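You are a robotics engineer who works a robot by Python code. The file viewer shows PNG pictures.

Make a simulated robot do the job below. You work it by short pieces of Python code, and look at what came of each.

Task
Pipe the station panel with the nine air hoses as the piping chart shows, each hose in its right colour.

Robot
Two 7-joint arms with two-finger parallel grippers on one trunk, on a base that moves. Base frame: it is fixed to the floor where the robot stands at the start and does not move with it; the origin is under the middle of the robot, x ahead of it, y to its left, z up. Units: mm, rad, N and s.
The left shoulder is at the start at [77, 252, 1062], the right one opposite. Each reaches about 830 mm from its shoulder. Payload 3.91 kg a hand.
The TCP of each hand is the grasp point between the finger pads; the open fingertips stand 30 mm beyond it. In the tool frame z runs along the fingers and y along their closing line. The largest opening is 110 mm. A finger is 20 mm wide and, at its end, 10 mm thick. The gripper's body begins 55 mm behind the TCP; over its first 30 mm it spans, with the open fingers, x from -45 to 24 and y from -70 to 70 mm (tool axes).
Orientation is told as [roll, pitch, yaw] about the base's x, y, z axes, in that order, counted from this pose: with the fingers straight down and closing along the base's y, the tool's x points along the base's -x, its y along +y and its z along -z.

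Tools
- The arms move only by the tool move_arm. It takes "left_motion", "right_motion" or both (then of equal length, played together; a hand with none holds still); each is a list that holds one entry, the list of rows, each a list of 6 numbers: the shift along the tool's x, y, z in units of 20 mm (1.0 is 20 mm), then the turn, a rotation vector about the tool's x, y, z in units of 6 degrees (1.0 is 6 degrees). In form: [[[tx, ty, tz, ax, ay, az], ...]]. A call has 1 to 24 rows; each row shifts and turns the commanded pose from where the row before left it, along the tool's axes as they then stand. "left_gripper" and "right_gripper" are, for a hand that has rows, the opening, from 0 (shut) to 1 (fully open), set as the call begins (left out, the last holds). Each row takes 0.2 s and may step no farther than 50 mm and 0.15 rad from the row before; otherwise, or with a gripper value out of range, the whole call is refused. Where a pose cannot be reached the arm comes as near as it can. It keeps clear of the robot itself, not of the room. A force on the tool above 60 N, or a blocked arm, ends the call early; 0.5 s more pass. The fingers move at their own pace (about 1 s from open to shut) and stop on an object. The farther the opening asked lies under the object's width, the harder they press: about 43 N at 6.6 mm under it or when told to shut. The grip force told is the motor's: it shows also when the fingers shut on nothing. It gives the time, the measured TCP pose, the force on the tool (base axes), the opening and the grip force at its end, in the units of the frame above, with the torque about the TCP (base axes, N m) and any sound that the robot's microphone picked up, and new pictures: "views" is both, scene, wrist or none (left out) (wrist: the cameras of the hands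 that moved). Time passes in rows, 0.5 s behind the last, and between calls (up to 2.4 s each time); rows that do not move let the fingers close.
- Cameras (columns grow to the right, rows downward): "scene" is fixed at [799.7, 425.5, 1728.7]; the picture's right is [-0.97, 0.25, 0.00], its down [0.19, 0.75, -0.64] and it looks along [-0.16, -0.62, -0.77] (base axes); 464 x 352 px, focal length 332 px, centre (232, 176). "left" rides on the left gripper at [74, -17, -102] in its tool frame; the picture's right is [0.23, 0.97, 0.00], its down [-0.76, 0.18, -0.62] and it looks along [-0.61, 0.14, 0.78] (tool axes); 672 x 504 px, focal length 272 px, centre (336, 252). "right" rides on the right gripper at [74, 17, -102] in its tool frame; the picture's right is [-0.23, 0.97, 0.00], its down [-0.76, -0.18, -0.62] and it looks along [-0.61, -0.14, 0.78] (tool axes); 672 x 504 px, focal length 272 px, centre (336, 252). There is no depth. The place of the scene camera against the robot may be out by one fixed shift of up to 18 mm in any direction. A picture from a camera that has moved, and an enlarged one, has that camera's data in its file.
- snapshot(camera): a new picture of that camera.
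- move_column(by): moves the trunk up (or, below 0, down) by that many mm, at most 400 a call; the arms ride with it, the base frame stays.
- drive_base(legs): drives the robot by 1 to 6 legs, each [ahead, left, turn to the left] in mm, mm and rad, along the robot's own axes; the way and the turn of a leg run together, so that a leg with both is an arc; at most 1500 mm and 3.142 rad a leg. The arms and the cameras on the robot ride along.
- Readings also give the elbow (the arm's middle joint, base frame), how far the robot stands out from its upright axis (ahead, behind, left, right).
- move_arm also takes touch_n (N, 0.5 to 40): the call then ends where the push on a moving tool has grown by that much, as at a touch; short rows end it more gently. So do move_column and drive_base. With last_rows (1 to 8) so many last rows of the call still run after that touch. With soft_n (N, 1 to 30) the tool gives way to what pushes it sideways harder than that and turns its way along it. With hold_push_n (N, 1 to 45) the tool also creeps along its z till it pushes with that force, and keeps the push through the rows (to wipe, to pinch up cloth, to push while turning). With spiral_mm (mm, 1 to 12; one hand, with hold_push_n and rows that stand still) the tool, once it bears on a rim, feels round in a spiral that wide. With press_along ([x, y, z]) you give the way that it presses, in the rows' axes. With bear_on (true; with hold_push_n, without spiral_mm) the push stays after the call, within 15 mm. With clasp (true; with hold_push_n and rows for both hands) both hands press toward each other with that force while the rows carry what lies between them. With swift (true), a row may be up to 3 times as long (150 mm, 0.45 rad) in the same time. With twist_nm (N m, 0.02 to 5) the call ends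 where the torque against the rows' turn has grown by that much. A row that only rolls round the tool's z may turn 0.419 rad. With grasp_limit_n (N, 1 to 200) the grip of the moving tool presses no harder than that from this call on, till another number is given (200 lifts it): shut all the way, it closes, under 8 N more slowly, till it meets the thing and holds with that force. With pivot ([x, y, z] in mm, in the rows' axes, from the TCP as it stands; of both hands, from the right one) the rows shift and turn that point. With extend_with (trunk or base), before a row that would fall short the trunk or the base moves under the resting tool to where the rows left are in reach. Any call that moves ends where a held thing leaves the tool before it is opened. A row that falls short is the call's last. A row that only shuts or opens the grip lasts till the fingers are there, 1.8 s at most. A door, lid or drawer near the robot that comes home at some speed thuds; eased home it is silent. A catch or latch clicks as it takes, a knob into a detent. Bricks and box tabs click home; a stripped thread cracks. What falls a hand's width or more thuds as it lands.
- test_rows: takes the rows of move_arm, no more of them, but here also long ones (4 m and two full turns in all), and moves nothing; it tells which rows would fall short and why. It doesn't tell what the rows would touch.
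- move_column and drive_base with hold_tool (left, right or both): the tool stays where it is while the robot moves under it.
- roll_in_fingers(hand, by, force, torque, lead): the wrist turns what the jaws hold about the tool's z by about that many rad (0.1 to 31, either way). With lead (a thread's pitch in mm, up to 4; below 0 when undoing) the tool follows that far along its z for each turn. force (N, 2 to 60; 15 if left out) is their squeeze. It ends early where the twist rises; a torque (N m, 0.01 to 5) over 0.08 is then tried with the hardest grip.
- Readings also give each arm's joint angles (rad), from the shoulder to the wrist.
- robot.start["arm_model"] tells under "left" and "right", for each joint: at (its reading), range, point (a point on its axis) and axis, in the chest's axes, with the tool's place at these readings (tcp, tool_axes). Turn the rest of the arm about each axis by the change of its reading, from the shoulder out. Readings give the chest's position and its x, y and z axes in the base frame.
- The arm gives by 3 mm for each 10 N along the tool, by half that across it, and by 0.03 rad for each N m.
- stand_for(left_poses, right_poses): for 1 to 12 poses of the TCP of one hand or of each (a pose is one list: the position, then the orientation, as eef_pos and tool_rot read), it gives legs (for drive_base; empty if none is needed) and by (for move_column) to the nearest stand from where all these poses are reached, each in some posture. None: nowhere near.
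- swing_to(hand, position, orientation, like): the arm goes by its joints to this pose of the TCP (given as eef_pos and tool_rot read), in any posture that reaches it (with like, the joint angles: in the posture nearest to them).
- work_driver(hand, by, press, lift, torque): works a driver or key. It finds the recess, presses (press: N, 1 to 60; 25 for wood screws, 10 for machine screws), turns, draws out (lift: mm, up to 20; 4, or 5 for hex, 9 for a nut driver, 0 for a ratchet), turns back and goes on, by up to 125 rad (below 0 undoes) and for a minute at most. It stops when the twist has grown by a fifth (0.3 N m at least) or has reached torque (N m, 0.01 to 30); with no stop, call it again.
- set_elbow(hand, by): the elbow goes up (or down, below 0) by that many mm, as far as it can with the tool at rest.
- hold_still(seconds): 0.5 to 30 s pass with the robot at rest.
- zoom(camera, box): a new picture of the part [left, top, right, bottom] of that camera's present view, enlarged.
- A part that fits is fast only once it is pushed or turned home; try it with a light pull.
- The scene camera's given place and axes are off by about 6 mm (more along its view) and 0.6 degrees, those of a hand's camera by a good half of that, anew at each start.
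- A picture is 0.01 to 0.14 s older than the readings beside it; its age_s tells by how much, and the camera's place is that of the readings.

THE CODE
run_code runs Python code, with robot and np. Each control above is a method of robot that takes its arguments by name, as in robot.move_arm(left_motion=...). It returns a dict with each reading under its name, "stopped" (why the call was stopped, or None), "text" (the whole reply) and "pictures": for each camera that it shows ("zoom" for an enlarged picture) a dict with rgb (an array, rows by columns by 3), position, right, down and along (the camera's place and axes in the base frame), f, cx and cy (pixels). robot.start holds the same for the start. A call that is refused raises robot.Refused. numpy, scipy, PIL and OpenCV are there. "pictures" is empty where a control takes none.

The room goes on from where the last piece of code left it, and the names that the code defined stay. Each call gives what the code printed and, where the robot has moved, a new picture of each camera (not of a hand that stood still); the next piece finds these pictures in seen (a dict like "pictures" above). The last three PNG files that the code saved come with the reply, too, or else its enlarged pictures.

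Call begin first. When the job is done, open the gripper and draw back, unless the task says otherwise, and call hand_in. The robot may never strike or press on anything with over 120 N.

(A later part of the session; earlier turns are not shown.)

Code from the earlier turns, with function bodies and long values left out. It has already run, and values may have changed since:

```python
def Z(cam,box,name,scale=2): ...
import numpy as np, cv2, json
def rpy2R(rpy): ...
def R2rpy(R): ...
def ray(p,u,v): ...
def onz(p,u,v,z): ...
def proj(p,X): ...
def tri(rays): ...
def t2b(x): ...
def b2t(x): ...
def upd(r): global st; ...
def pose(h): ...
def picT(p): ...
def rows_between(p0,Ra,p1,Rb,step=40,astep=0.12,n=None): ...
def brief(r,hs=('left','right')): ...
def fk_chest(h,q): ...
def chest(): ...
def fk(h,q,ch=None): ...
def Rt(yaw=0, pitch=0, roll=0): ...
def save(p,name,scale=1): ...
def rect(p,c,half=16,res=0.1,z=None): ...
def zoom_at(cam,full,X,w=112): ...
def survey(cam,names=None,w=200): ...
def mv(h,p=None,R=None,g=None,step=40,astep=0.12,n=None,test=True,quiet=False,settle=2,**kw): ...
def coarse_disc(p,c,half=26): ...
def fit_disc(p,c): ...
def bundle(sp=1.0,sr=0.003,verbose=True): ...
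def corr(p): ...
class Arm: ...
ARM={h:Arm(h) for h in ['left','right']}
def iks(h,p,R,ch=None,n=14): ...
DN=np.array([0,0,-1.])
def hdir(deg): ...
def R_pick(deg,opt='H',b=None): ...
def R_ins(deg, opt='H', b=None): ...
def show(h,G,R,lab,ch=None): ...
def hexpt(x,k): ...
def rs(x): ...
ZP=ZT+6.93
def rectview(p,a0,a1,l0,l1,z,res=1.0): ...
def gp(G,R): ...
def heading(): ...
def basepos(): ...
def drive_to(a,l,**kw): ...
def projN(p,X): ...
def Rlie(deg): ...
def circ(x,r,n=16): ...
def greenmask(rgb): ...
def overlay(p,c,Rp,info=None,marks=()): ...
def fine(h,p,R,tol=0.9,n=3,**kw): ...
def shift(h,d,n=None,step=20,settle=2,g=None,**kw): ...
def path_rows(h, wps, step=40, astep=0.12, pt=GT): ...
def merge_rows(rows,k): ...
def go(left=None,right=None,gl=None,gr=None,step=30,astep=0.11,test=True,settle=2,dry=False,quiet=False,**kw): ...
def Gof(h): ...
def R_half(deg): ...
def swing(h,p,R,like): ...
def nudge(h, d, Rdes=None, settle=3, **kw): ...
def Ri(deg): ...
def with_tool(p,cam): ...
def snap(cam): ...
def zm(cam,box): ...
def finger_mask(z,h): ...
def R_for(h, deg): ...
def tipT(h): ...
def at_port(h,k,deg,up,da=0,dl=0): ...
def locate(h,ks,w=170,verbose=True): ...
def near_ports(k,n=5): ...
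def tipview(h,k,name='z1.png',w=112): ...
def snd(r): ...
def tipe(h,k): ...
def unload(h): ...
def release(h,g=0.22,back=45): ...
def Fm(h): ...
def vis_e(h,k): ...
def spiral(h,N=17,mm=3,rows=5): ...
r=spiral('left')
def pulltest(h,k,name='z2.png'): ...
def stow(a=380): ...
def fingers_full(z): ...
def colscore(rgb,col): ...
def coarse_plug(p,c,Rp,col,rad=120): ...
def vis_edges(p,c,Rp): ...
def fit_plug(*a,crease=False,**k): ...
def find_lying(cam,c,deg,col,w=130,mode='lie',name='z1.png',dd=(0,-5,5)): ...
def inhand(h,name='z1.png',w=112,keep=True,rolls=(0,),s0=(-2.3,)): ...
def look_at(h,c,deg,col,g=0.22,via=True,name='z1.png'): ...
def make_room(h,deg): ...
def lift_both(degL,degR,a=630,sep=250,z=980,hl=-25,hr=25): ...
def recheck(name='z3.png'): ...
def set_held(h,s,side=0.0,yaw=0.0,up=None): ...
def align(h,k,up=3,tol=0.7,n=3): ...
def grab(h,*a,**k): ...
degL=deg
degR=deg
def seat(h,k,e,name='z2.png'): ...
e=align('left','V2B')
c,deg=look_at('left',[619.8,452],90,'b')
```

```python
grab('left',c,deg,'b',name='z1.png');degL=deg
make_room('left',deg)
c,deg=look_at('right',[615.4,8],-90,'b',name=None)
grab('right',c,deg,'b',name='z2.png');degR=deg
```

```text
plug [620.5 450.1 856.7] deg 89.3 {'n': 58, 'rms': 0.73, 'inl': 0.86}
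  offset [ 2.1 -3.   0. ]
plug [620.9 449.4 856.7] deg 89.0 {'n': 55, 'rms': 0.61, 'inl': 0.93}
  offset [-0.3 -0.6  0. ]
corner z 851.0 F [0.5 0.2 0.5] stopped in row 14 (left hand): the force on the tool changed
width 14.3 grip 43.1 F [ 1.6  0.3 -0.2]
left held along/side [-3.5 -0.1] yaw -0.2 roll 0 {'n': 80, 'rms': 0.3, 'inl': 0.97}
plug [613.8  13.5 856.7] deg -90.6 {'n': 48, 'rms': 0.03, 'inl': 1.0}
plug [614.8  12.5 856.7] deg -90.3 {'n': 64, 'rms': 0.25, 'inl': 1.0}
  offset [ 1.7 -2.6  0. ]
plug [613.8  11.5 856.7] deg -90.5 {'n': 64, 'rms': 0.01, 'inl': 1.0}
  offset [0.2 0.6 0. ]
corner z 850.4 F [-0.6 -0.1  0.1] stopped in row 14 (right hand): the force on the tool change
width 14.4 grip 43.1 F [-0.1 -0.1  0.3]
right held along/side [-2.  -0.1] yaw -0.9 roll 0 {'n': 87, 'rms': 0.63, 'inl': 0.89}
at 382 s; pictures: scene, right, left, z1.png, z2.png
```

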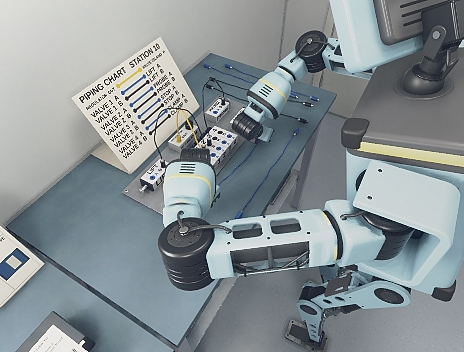

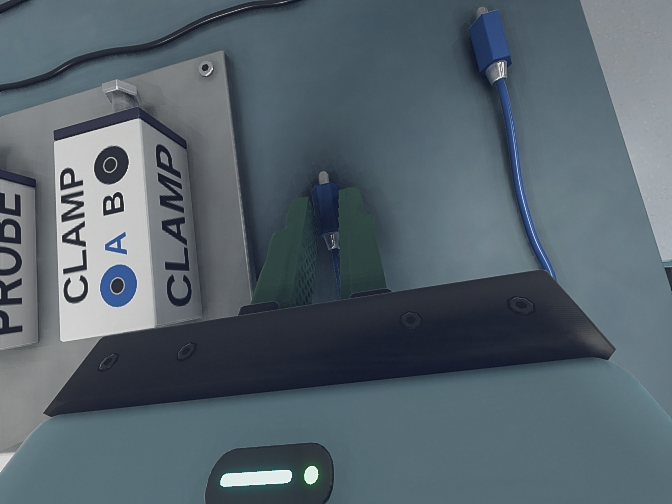

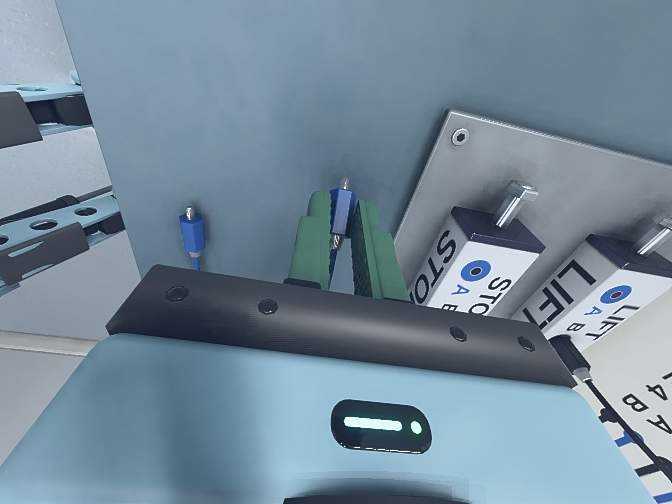

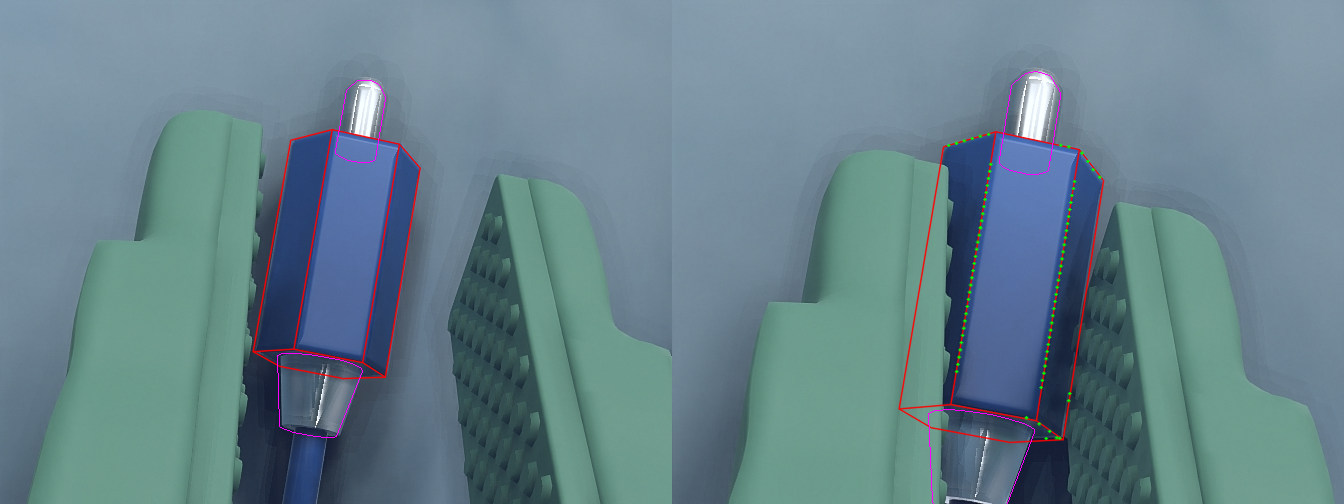

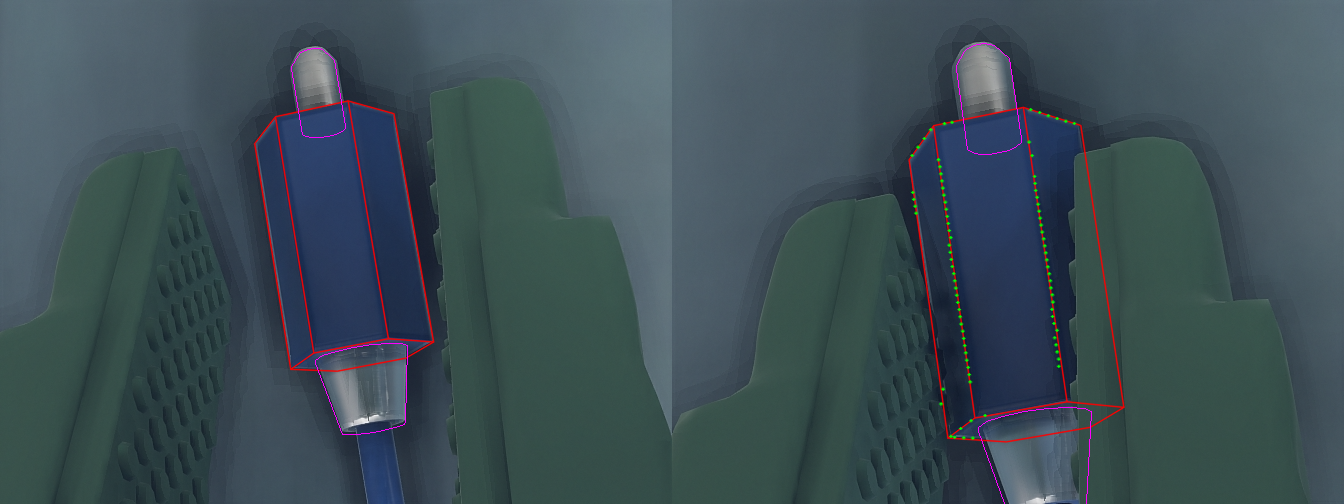

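```python
lift_both(degL,degR,hl=-25,hr=20)
drive_to(155,310)
go(left=[([790,435,975],Ri(-25)),at_port('left','LIFTA',-25,18)],right=[([660,205,980],Ri(20)),([680,215,965],Ri(18))],step=14)
e=align('left','LIFTA')
save(np.hstack([tipview('left',None,None),tipview('right',None,None)]),'z1.png')
save(zm('scene',[130,70,270,200]),'z3.png',2)
```

```text
left G [627.9 354.3 981.5] err [-2.1 -0.2  1.5] 0.4deg F [ 0.1 -0.6  0.2] w 14.3 q [1.54, 0.88, -1.57, 2.31, 0.57, -1.14, 1.17]
right G [631.1 104.6 978.1] err [ 1.1  0.1 -1.9] 0.2deg F [-0.4 -1.1 -0.1] w 14.4 q [1.53, 0.85, -1.56, 2.31, 0.54, -1.24, 1.25]
base [150.8 310.5] 0.002 stop None
left G [826.2 412.6 928.1] err [-0.3 -1.2 -0.4] 0.3deg F [0.1 0.1 0.2] w 14.3 q [1.57, 0.5, -1.57, 1.4, 0.84, -0.74, 0.74]
right G [680.9 214.1 963.7] err [ 0.9 -0.9 -1.3] 0.4deg F [-0.1 -0.5 -0.4] w 14.4 q [1.52, 0.7, -1.53, 2.08, 0.55, -1.19, 1.22]
tip-port [-0.1 -0.6 17.5] lean [ 0.2 -0.2]
tip-port [-0.6  0.8  2.6] lean [ 0.2 -0.1]
tip-port [ 0.6 -0.3  3.3] lean [ 0.2 -0.1]
at 397 s; pictures: scene, right, left, z1.png, z3.png
```

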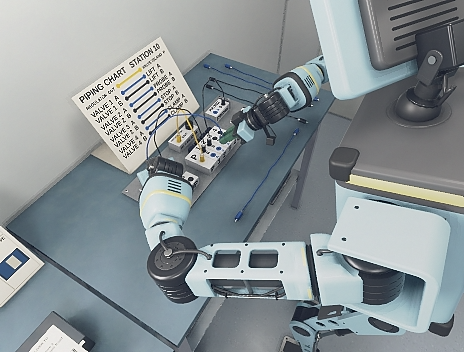

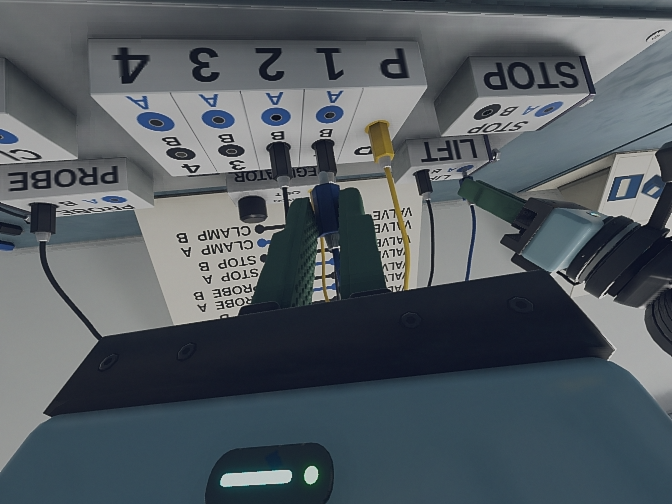

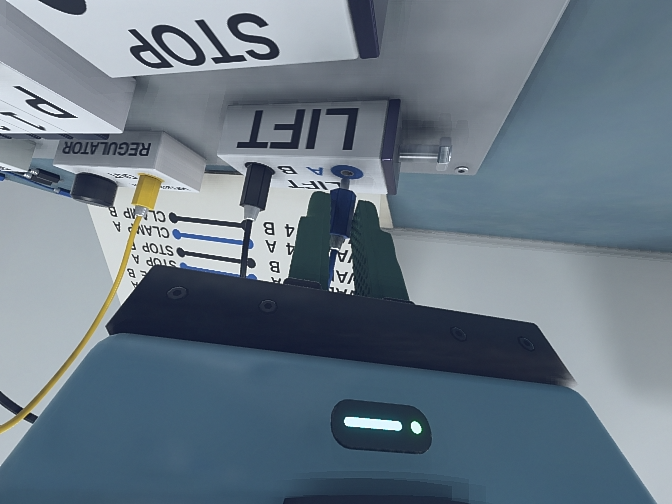

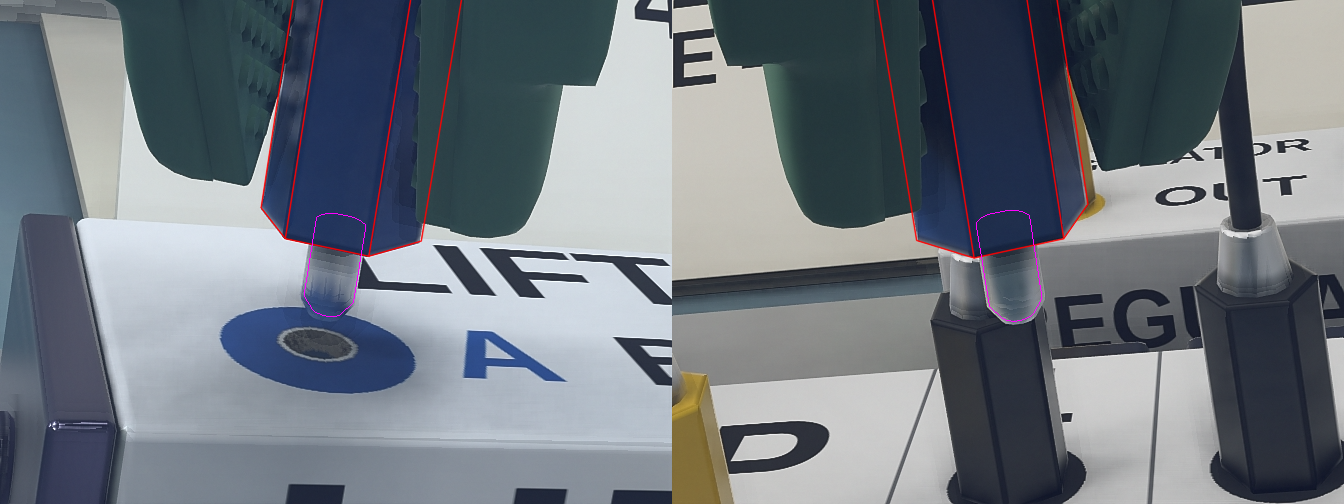

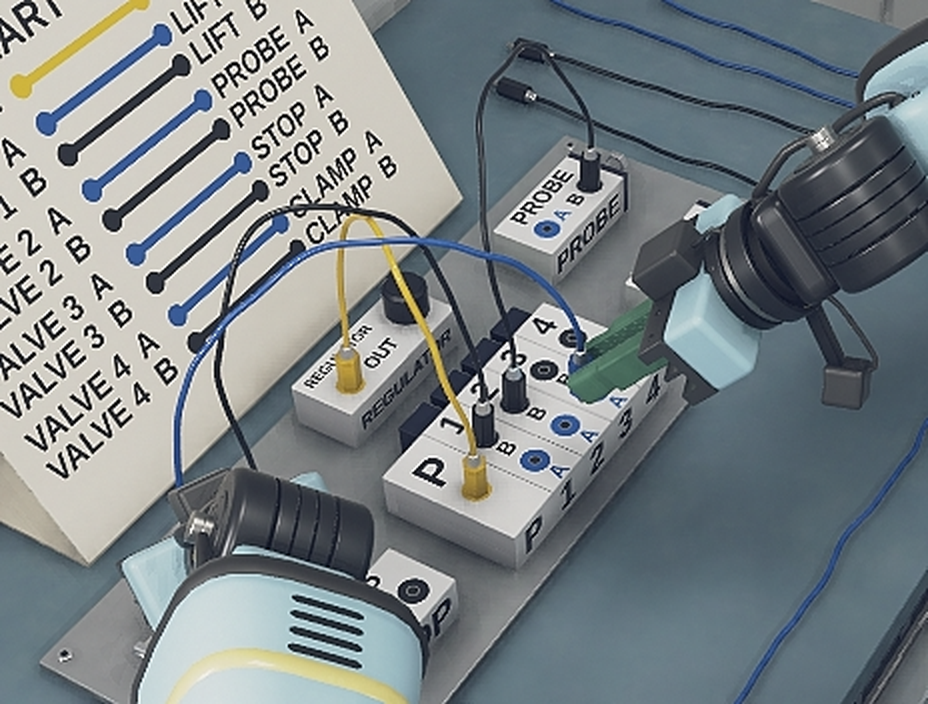

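```python
seat('left','LIFTA',e,name='z1.png')
release('left')
go(left=[([720,490,985],Ri(-25)),([640,490,1000],Ri(-25))],step=20,quiet=True)
go(right=[at_port('right','V1A',18,22,da=-12,dl=-4),at_port('right','V1A',18,16)],step=12)
e=align('right','V1A')
seat('right','V1A',e)
release('right')
go(right=[([620,170,990],Ri(22))],step=20,quiet=True)
save(zm('scene',[130,70,270,200]),'z3.png',2)
```

```text
['the left tool went since the first touch: [-0.2, 1.4, -7.3]'] ['heard: snap'] stopped in row 5 (left hand): it sank and bears again, or is held from
pushed [ 0.4  0.  -8.9]
pulled [ 0.2 -0.2 -8.2] [-2.9  0.5 -7.3]
unloaded [-0.1  1.4  2.7]
opened 24.2 [-0.8  0.4  0.6]
back [794.3 429.2 932.6] [ 0.4  0.1 -0.4] None []
right G [705.8 231.5 928.6] err [-2.2  0.7  0.4] 0.3deg F [ 0.6  0.9 -0.5] w 14.4 q [1.46, 0.62, -1.55, 1.92, 0.49, -1.12, 1.2]
tip-port [-1.6  1.8 17.2] lean [0.  0.2]
tip-port [-0.3 -0.3  4.8] lean [0.  0.2]
['the right tool went since the first touch: [-1.0, 0.5, -7.5]'] ['heard: snap'] stopped in row 5 (right hand): it sank and bears again, or is held fro
pushed [ 1.2  0.1 -8.7]
pulled [ 0.8  0.2 -8.5] [-1.1  0.4 -5.8]
unloaded [0.9 0.7 1.2]
opened 24.2 [-0.4 -0.3 -0.3]
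back [675.5 219.2 930. ] [ 0.3 -0.1 -0.3] None []
at 438 s; pictures: scene, right, left, z1.png, z2.png, z3.png
```

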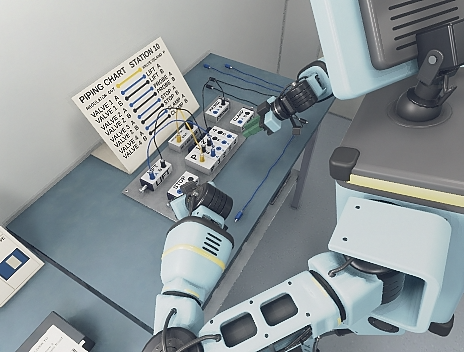

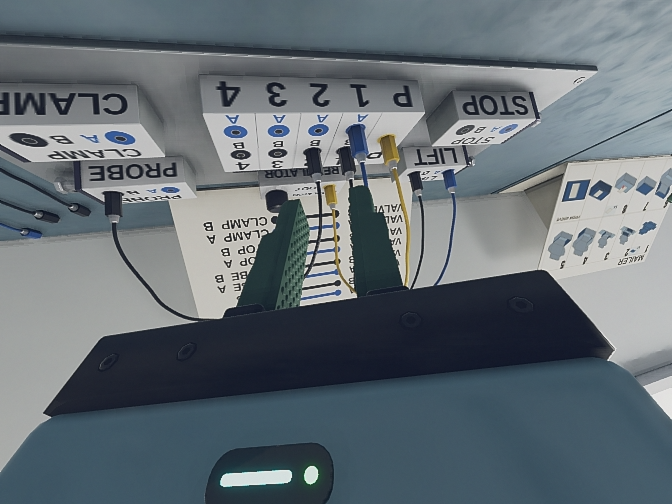

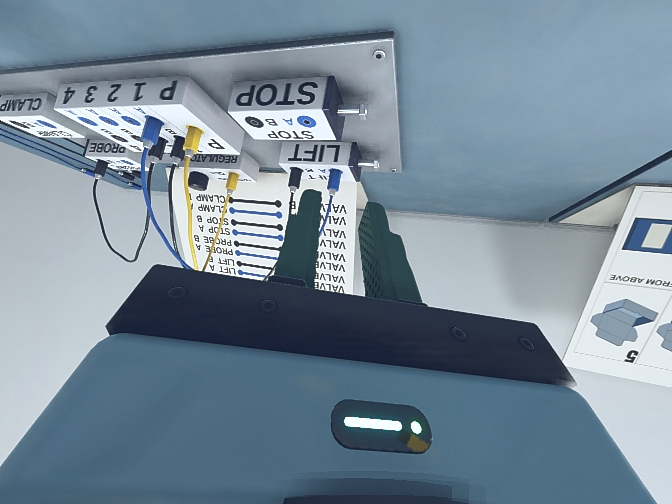

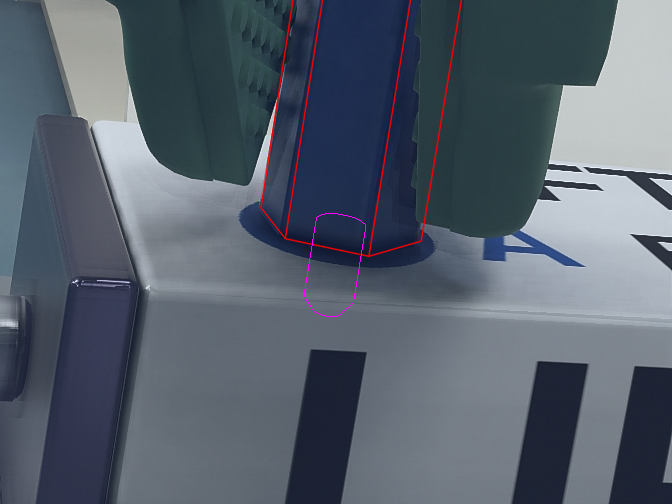

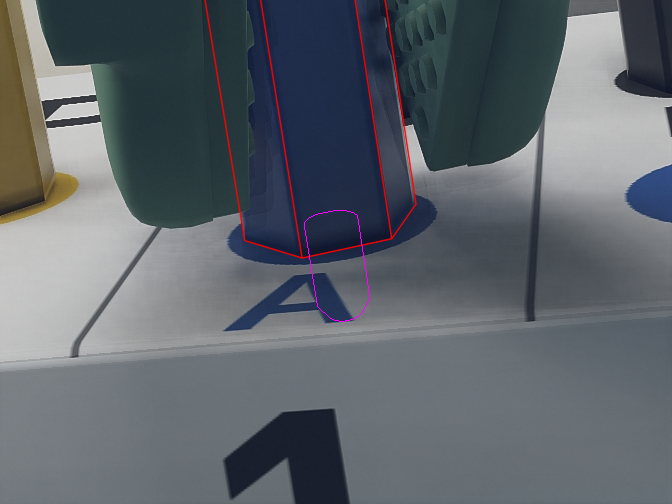

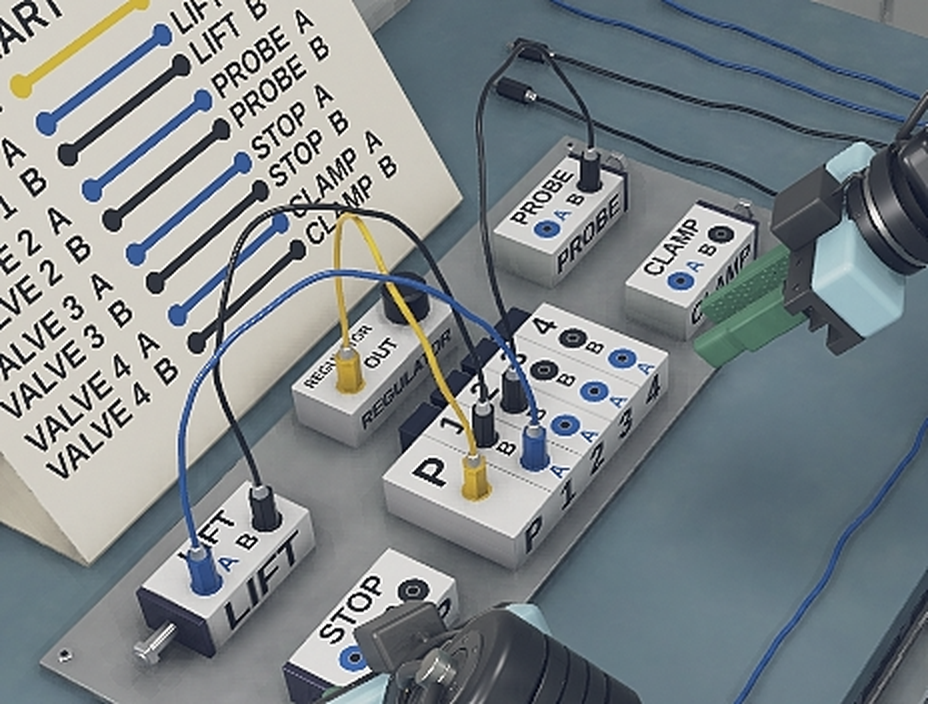

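```python
c,C=chest();print(c,basepos())
for h,dg in(('left',180),('left',150),('left',135)):
    q0=np.array([2.0,0.8,-2.1,1.8,1.7,-1.8,0.8]);R=R_pick(dg,'T')
    ls=[-100,-50,0,50,100,150,200,300];print(h,dg,ls)
    for a in [200,240,280,320,360,420]:
        row=[]
        for l in ls:
            G=np.array([c[0]+a,c[1]+l,857]);q,e,m=ARM[h].ik(C.T@(G-32*R[:,2]-c),C.T@R,q0,it=120)
            row.append('%.2f'%m if e<1 else ' -- ')
        print(a,row)
for h,dg in(('right',0),('right',-30),('right',-45)):
    q0=np.array([1.5,0.6,-1.6,1.5,0.6,-0.95,-1.9]);R=R_pick(dg,'T')
    ls=[0,-100,-200,-300,-400];print(h,dg,ls)
    for a in [550,620,690,760,820]:
        row=[]
        for l in ls:
            G=np.array([c[0]+a,c[1]+l,857]);q,e,m=ARM[h].ik(C.T@(G-32*R[:,2]-c),C.T@R,q0,it=120)
            row.append('%.2f'%m if e<1 else ' -- ')
        print(a,row)
```

```text
[ 163.7  313.7 1232. ] [150.8 310.7]
left 180 [-100, -50, 0, 50, 100, 150, 200, 300]
200 ['0.33', '0.48', '0.49', '0.50', '0.49', '0.47', '0.44', '0.36']
240 ['0.30', '0.43', '0.44', '0.45', '0.44', '0.43', '0.40', '0.34']
280 ['0.25', '0.37', '0.39', '0.40', '0.39', '0.38', '0.36', '0.31']
320 ['0.16', '0.30', '0.32', '0.34', '0.34', '0.33', '0.32', '0.27']
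360 [' -- ', '0.20', '0.24', '0.27', '0.27', '0.27', '0.26', '0.23']
420 [' -- ', ' -- ', ' -- ', '0.11', '0.14', '0.16', '0.16', '0.14']
left 150 [-100, -50, 0, 50, 100, 150, 200, 300]
200 ['0.07', '0.23', '0.33', '0.36', '0.37', '0.37', '0.35', '0.28']
240 ['0.03', '0.20', '0.28', '0.31', '0.33', '0.33', '0.32', '0.27']
280 [' -- ', '0.16', '0.22', '0.26', '0.29', '0.29', '0.29', '0.26']
320 [' -- ', '0.08', '0.16', '0.21', '0.24', '0.25', '0.25', '0.23']
360 [' -- ', ' -- ', '0.08', '0.14', '0.18', '0.20', '0.21', '0.21']
420 [' -- ', ' -- ', ' -- ', ' -- ', '0.06', '0.10', '0.13', '0.15']
left 135 [-100, -50, 0, 50, 100, 150, 200, 300]
200 [' -- ', '0.12', '0.26', '0.30', '0.33', '0.34', '0.33', '0.26']
240 [' -- ', '0.10', '0.22', '0.27', '0.30', '0.31', '0.31', '0.26']
280 [' -- ', '0.06', '0.17', '0.22', '0.26', '0.28', '0.28', '0.25']
320 [' -- ', ' -- ', '0.12', '0.17', '0.21', '0.24', '0.25', '0.23']
360 [' -- ', ' -- ', '0.05', '0.12', '0.16', '0.19', '0.21', '0.21']
420 [' -- ', ' -- ', ' -- ', ' -- ', '0.07', '0.12', '0.15', '0.18']
right 0 [0, -100, -200, -300, -400]
550 ['0.62', '0.72', '0.66', '0.66', '0.75']
620 ['0.53', '0.81', '0.94', '0.93', '0.90']
690 ['0.38', '0.67', '0.90', '0.91', '0.68']
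760 [' -- ', '0.36', '0.65', '0.50', ' -- ']
820 [' -- ', ' -- ', ' -- ', ' -- ', ' -- ']
right -30 [0, -100, -200, -300, -400]
550 ['0.36', '0.38', '0.44', '0.58', '0.75']
620 ['0.24', '0.53', '0.58', '0.71', '0.89']
690 [' -- ', '0.37', '0.66', '0.87', '1.03']
760 [' -- ', ' -- ', ' -- ', '0.30', ' -- ']
820 [' -- ', ' -- ', ' -- ', ' -- ', ' -- ']
right -45 [0, -100, -200, -300, -400]
550 ['0.21', '0.32', '0.35', '0.42', '0.57']
620 [' -- ', '0.41', '0.46', '0.54', '0.68']
690 [' -- ', ' -- ', '0.48', '0.72', '0.85']
760 [' -- ', ' -- ', ' -- ', ' -- ', ' -- ']
820 [' -- ', ' -- ', ' -- ', ' -- ', ' -- ']
at 438 s; pictures: none, as the robot has not moved
```

```python
stow(360)
drive_to(155,-85)
drive_to(220,-85)
cN=np.array([516,-130.,ZP])
go(left=[([520,20,1000],R_half(135)),(cN+[10,0,110],R_half(180)),(cN+[15,0,32],R_pick(180,'T'))],dry=True)
go(left=[([520,20,1000],R_half(135)),(cN+[10,0,110],R_half(180))],step=25)
c,deg=look_at('left',cN,180,'k',via=False)
brief(r)
```

```text
base [155.1 -73.1] -0.009 stop None
base [221.9 -85.5] -0.004 stop None
every row is in reach
left G [ 523.9 -130.3  967.5] err [-2.1 -0.3  0.8] 0.3deg F [-1.5  0.2  0.8] w 24.2 q [1.79, 0.11, -1.64, 1.97, 1.5, -1.52, 1.87]
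plug [ 519.  -135.7  856.7] deg 179.2 {'n': 4, 'rms': 99}
Traceback (most recent call last):
  File "code64", line 8, in <module>
    c,deg=look_at('left',cN,180,'k',via=False)
          ~~~~~~~^^^^^^^^^^^^^^^^^^^^^^^^^^^^^
  File "code50", line 44, in look_at
    return find_lying(h,c,deg,col,mode='lie',name=name)[:2]
           ~~~~~~~~~~^^^^^^^^^^^^^^^^^^^^^^^^^^^^^^^^^^
  File "code49", line 23, in find_lying
    if best[0]<20: raise RuntimeError('poor fit')
                   ^^^^^^^^^^^^^^^^^^^^^^^^^^^^^^
RuntimeError: poor fit
at 452 s; pictures: scene, right, left, z1.png
```

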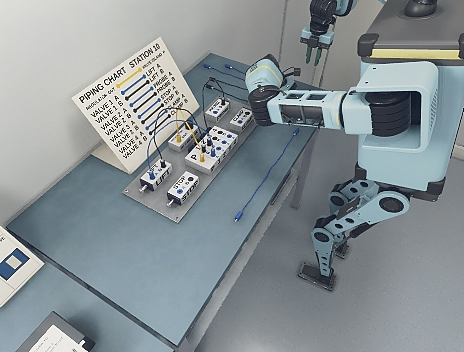

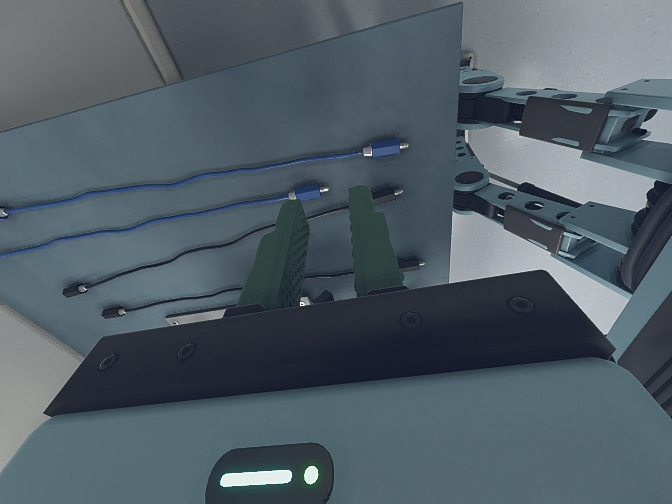

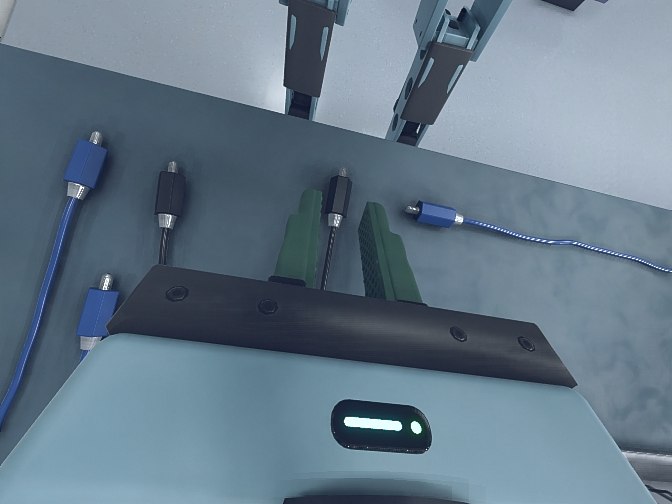

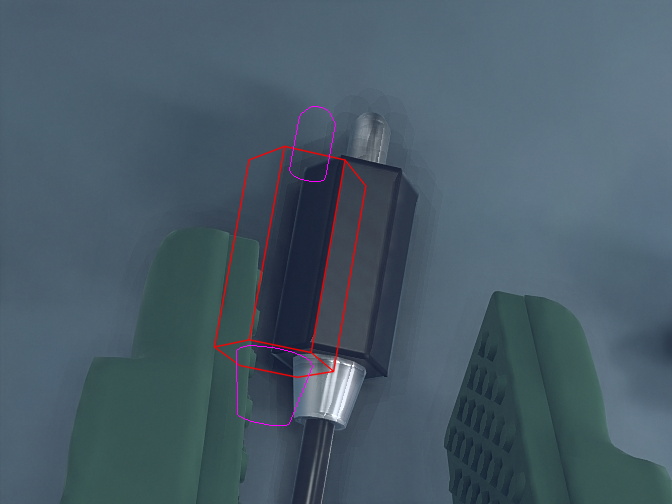

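```python
def find_lying(cam,c,deg,col,w=130,mode='lie',name='z1.png',dd=(0,-5,5),hint=None):
    full=corr(snap(cam));z=corr(zoom_at(cam,full,c,w));best=None;c=np.array([c[0],c[1],ZP]);side=np.cross(-DN,hdir(deg))
    for d in dd:
        Rp0=Rlie(deg+d);cc_=onz(z,*(hint or coarse_plug(z,c,Rp0,col,200)),ZP)
        starts=[cc_] if hint else [cc_,c]+([cc_+s*side for s in(-4,4,-7,7)] if d==0 and col=='k' else [])
        for c1 in starts:
            c1,Rp,info=fit_plug(z,c1,Rp0,'lie',ranges=(14,7,4),prior=(1,10,10,10),crease=True);s1=info['n']*info.get('inl',0)
            c1,Rp,info=fit_plug(z,c1,Rp,mode,ranges=(5,3,3),prior=(1,10,10,10))
            sc=info['n']*info.get('inl',0)
            if best is None or sc+0.2*s1>best[4]: best=(sc,c1,Rp,info,sc+0.2*s1)
    _,c,Rp,info,_=best
    deg=(np.degrees(np.arctan2(Rp[1,0],Rp[0,0]))-deg+180)%360-180+deg;print('plug',c,'deg %.1f'%deg,{k:round(v,2) for k,v in info.items() if k!='pts'})
    if name or best[0]<20: save(overlay(z,c,Rp,info),name or 'zbad.png')
    if best[0]<20: raise RuntimeError('poor fit')
    return c,deg,z
c,deg,z=find_lying('left',cN,180,'k')
fr=corr(snap('right'))
for n,uv in dict(k3far=(113,313),k4far=(74,290),b4near=(385,149),b3near=(309,192),k4near=(385,195)).items(): print(n,onz(fr,*uv,ZP))
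```

```text
plug [ 518.8 -128.4  856.7] deg 178.6 {'n': 51, 'rms': 0.54, 'inl': 0.88}
k3far [ 960.6 -136.5  856.7]
k4far [ 977.3 -192.   856.7]
b4near [ 529.2 -284.9  856.7]
b3near [ 613.2 -258.8  856.7]
k4near [ 535.2 -236.6  856.7]
at 452 s; pictures: z1.png
```

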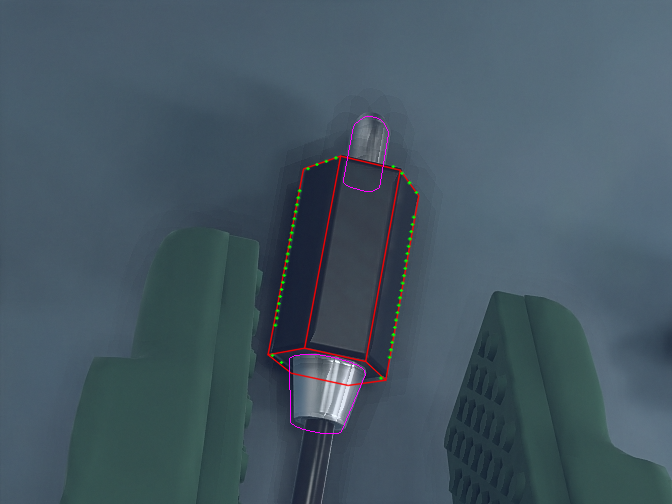

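```python
grab('left',c,deg,'k',name='z1.png');degL=deg
make_room('left',deg)
cF=np.array([958.,-137,ZP])
wp=[([700,-330,1000],R_half(-45)),([780,-260,990],R_pick(0,'T',np.radians(70))),(cF+[-60,-20,70],R_pick(0,'T'))]
go(right=wp+[(cF+[-15,0,32],R_pick(0,'T')),(cF+[3,0,0],R_pick(0,'T'))],dry=True)
go(right=wp,step=25)
c,deg=look_at('right',cF,0,'k',via=False,name='z2.png')
```

```text
plug [ 518.8 -128.5  856.7] deg 179.2 {'n': 56, 'rms': 0.68, 'inl': 0.73}
  offset [-0.5 -0.5  0. ]
corner z 849.0 F [-0.2  0.6 -0.8] stopped in row 16 (left hand): the force on the tool changed
width 14.4 grip 42.9 F [ 0.8 -0.1 -0.9]
left held along/side [-2.9 -0.4] yaw -2.0 roll 0 {'n': 69, 'rms': 1.03, 'inl': 0.68}
every row is in reach
right G [ 895.7 -157.5  926.4] err [-2.3 -0.5 -0.3] 0.2deg F [ 0.4 -0.4  0.8] w 24.2 q [1.66, 0.29, -1.74, 1.33, 0.65, -1.04, -1.75]
plug [ 954.5 -134.8  856.7] deg -1.0 {'n': 52, 'rms': 0.39, 'inl': 0.63}
at 468 s; pictures: scene, right, left, z1.png, z2.png
```

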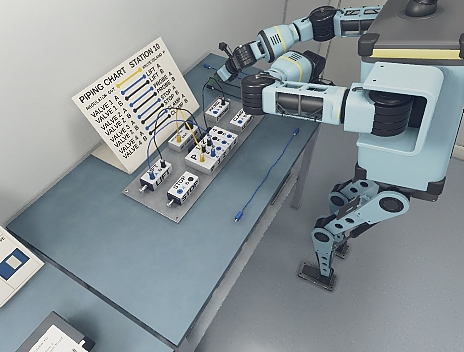

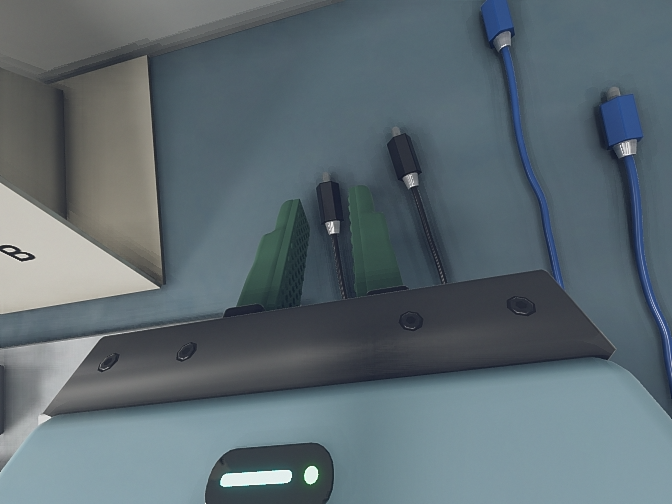

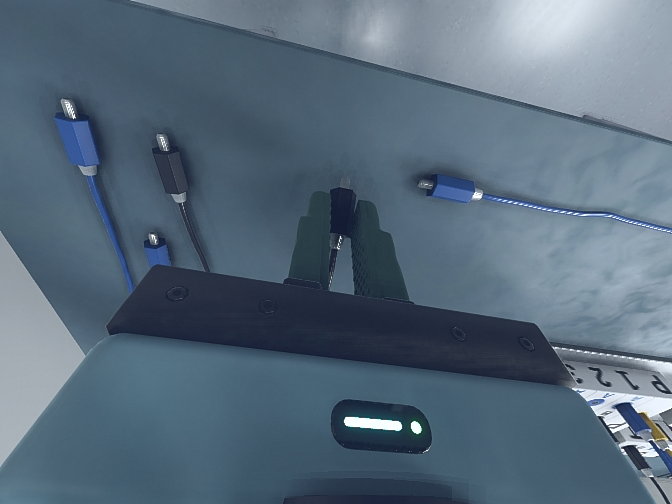

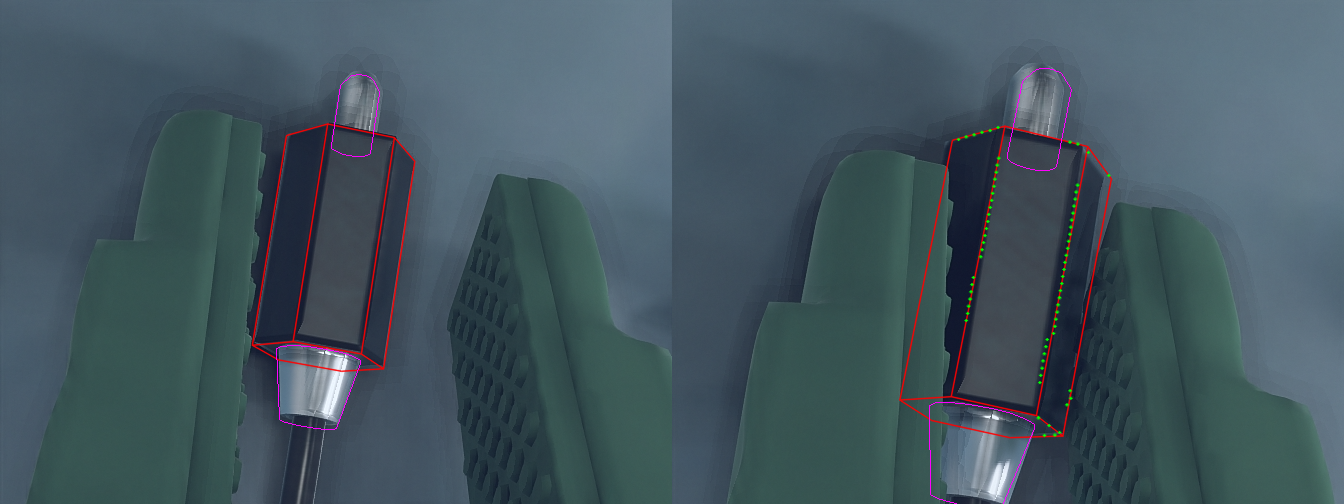

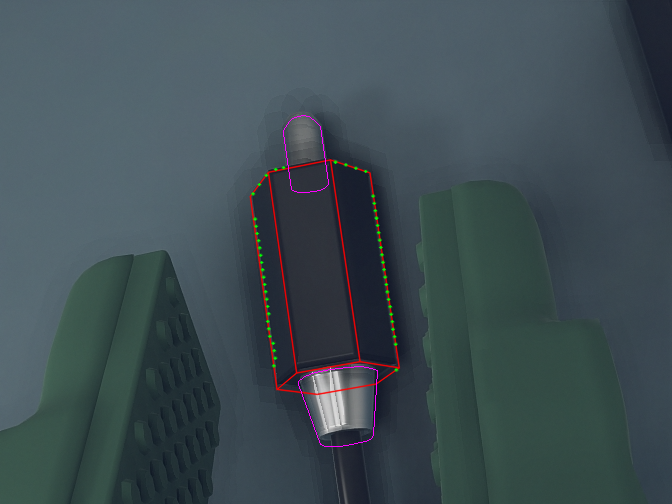

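```python
_shift0=shift
def shift(h,d,n=None,**kw):
    if n==16 and d[2]==-16: d=[0,0,-19];n=19
    return _shift0(h,d,n=n,**kw)
grab('right',c,deg,'k',name='z1.png');degR=deg
def swing_round(degR,l0):
    b=basepos();gl,gr=Gof('left'),Gof('right')
    go(right=[(gr+[-3,0,14],R_pick(degR,'T'))],step=8,quiet=True)
    go(left=[([gl[0]+10,gl[1]+10,950],R_half(170))],right=[([gl[0]+330,gl[1]-70,965],R_pick(-12,'T',np.radians(65)))],step=15,astep=0.08,quiet=True)
    go(left=[([b[0]+320,b[1]+70,965],R_half(130))],right=[([b[0]+500,b[1]-210,975],R_half(-50))],step=15,astep=0.08,quiet=True)
    go(left=[([b[0]+350,b[1]+170,965],R_half(90))],right=[([b[0]+360,b[1]-170,965],R_half(-90))],step=15,astep=0.08)
swing_round(degR,-85)
save(zm('scene',[170,40,330,170]),'z3.png',2)
```

```text
plug [ 954.9 -134.6  856.7] deg 0.1 {'n': 55, 'rms': 1.03, 'inl': 0.64}
  offset [ 1.7 -1.   0. ]
plug [ 956.9 -134.6  856.7] deg -0.4 {'n': 59, 'rms': 0.58, 'inl': 0.86}
  offset [ 0.8 -0.7  0. ]
corner z 850.1 F [-0.3  0.4  0.2] stopped in row 15 (right hand): the force on the tool change
width 14.3 grip 43.0 F [ 0.6  1.  -0.8]
right held along/side [-0.9  0. ] yaw -0.8 roll 0 {'n': 82, 'rms': 0.98, 'inl': 0.57}
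left G [572.3  86.8 966.5] err [0.2 2.4 1.5] 0.3deg F [-0.2  0.9 -0.1] w 14.4 q [1.83, 0.81, -1.7, 2.25, 1.49, -1.47, -0.12]
right G [ 582.4 -255.4  965. ] err [0.2 0.2 0. ] 0.1deg F [ 0.1 -0.1 -0.5] w 14.3 q [1.58, 0.78, -1.42, 2.2, 1.41, -1.65, -0.18]
at 485 s; pictures: scene, right, left, z1.png, z3.png
```

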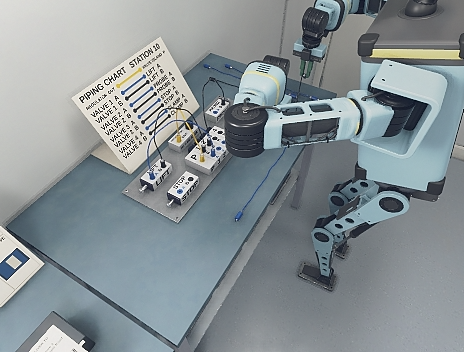

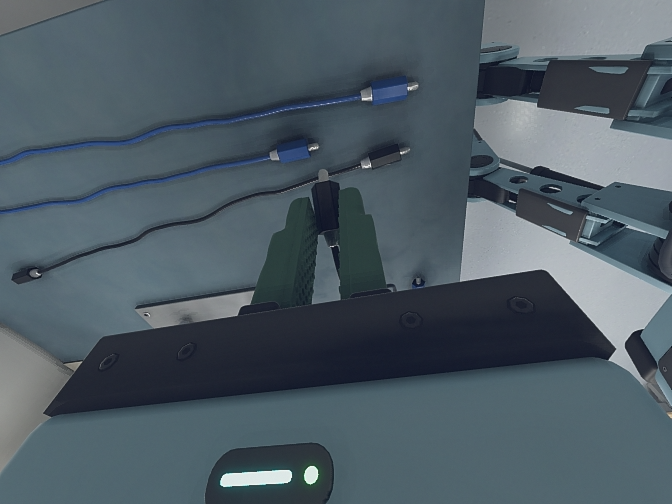

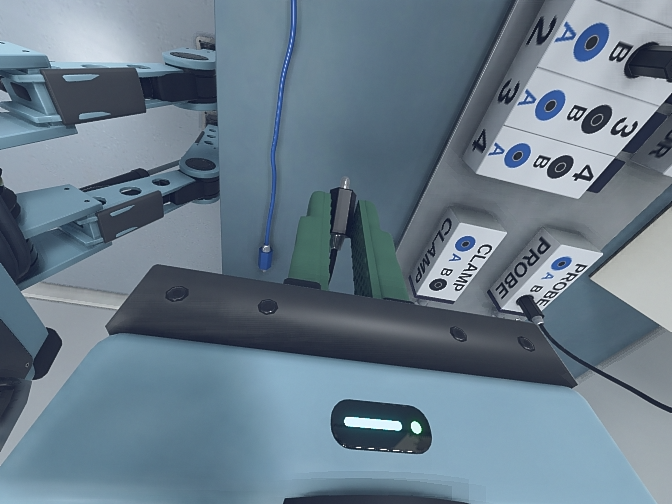

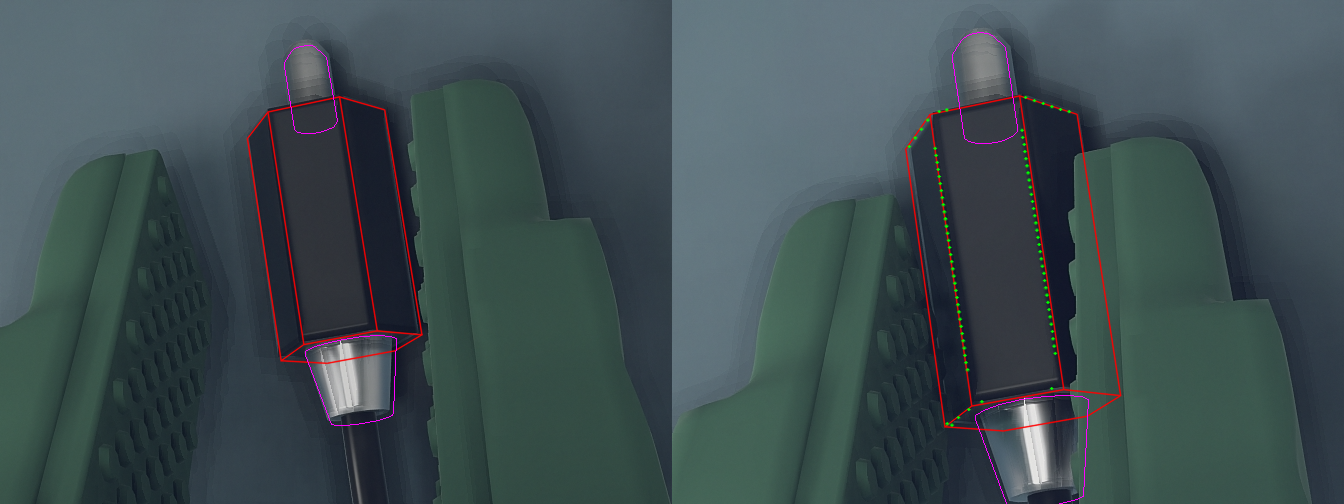

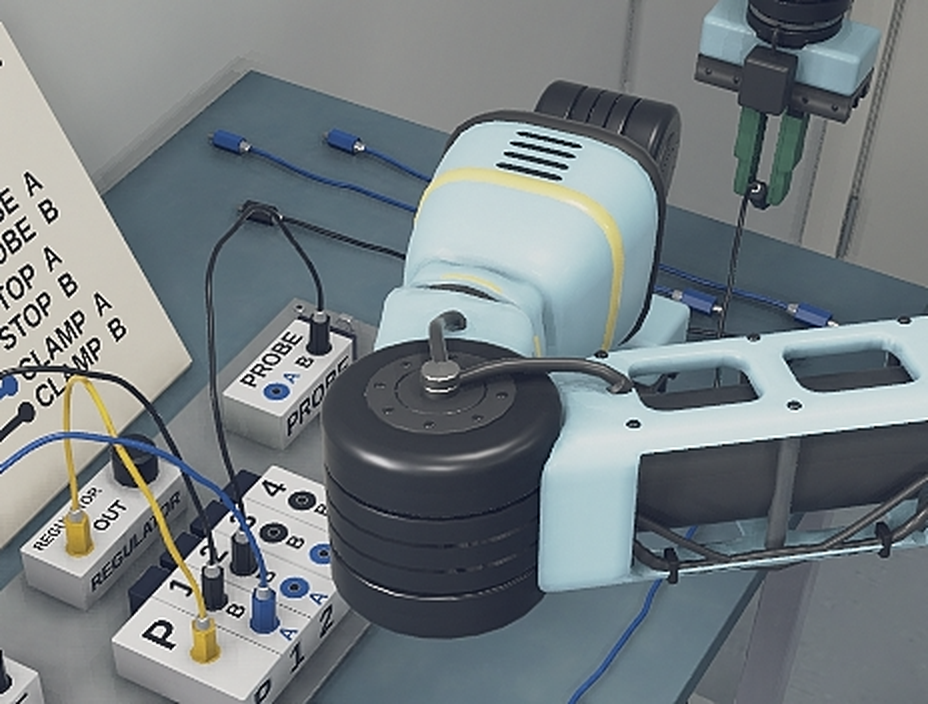

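```python
drive_to(155,-85)
drive_to(155,260)
m=basepos()[1]
go(left=[([630,m+125,980],Ri(-20))],right=[([630,m-125,980],Ri(18))],step=15,astep=0.08)
go(right=[([715,148,975],Ri(15)),at_port('right','V3B',15,18)],left=[([675,375,980],Ri(-20)),([695,370,965],Ri(-20))],step=12)
e=align('right','V3B')
save(np.hstack([tipview('left',None,None),tipview('right',None,None)]),'z1.png')
save(zm('scene',[130,70,270,200]),'z3.png',2)
```

```text
base [157.5 -83.6] -0.01 stop None
base [149.3 255.7] 0.005 stop None
left G [628.6 379.9 979.6] err [-1.4 -0.8 -0.4] 0.4deg F [ 0.4 -0.3 -0.4] w 14.4 q [1.5, 0.82, -1.52, 2.27, 0.55, -1.24, 1.22]
right G [629.8 131.  981.1] err [-0.2  0.3  1.1] 0.3deg F [-0.6  0.4  0.5] w 14.3 q [1.25, 0.8, -1.24, 2.28, 0.51, -1.36, 1.09]
left G [698.  370.  964.8] err [ 3.   0.  -0.2] 0.5deg F [ 0.5  0.9 -0.5] w 14.4 q [1.53, 0.73, -1.54, 2.0, 0.6, -1.08, 1.12]
right G [746.1 157.1 927.8] err [ 0.2 -1.4 -3.6] 0.5deg F [-0.1  0.1 -0.8] w 14.3 q [1.28, 0.57, -1.27, 1.77, 0.49, -1.15, 0.97]
tip-port [ 0.3 -1.7 15.8] lean [-0.2 -0.2]
tip-port [0.  0.7 3.6] lean [-0.2 -0.1]
at 499 s; pictures: scene, right, left, z1.png, z3.png
```

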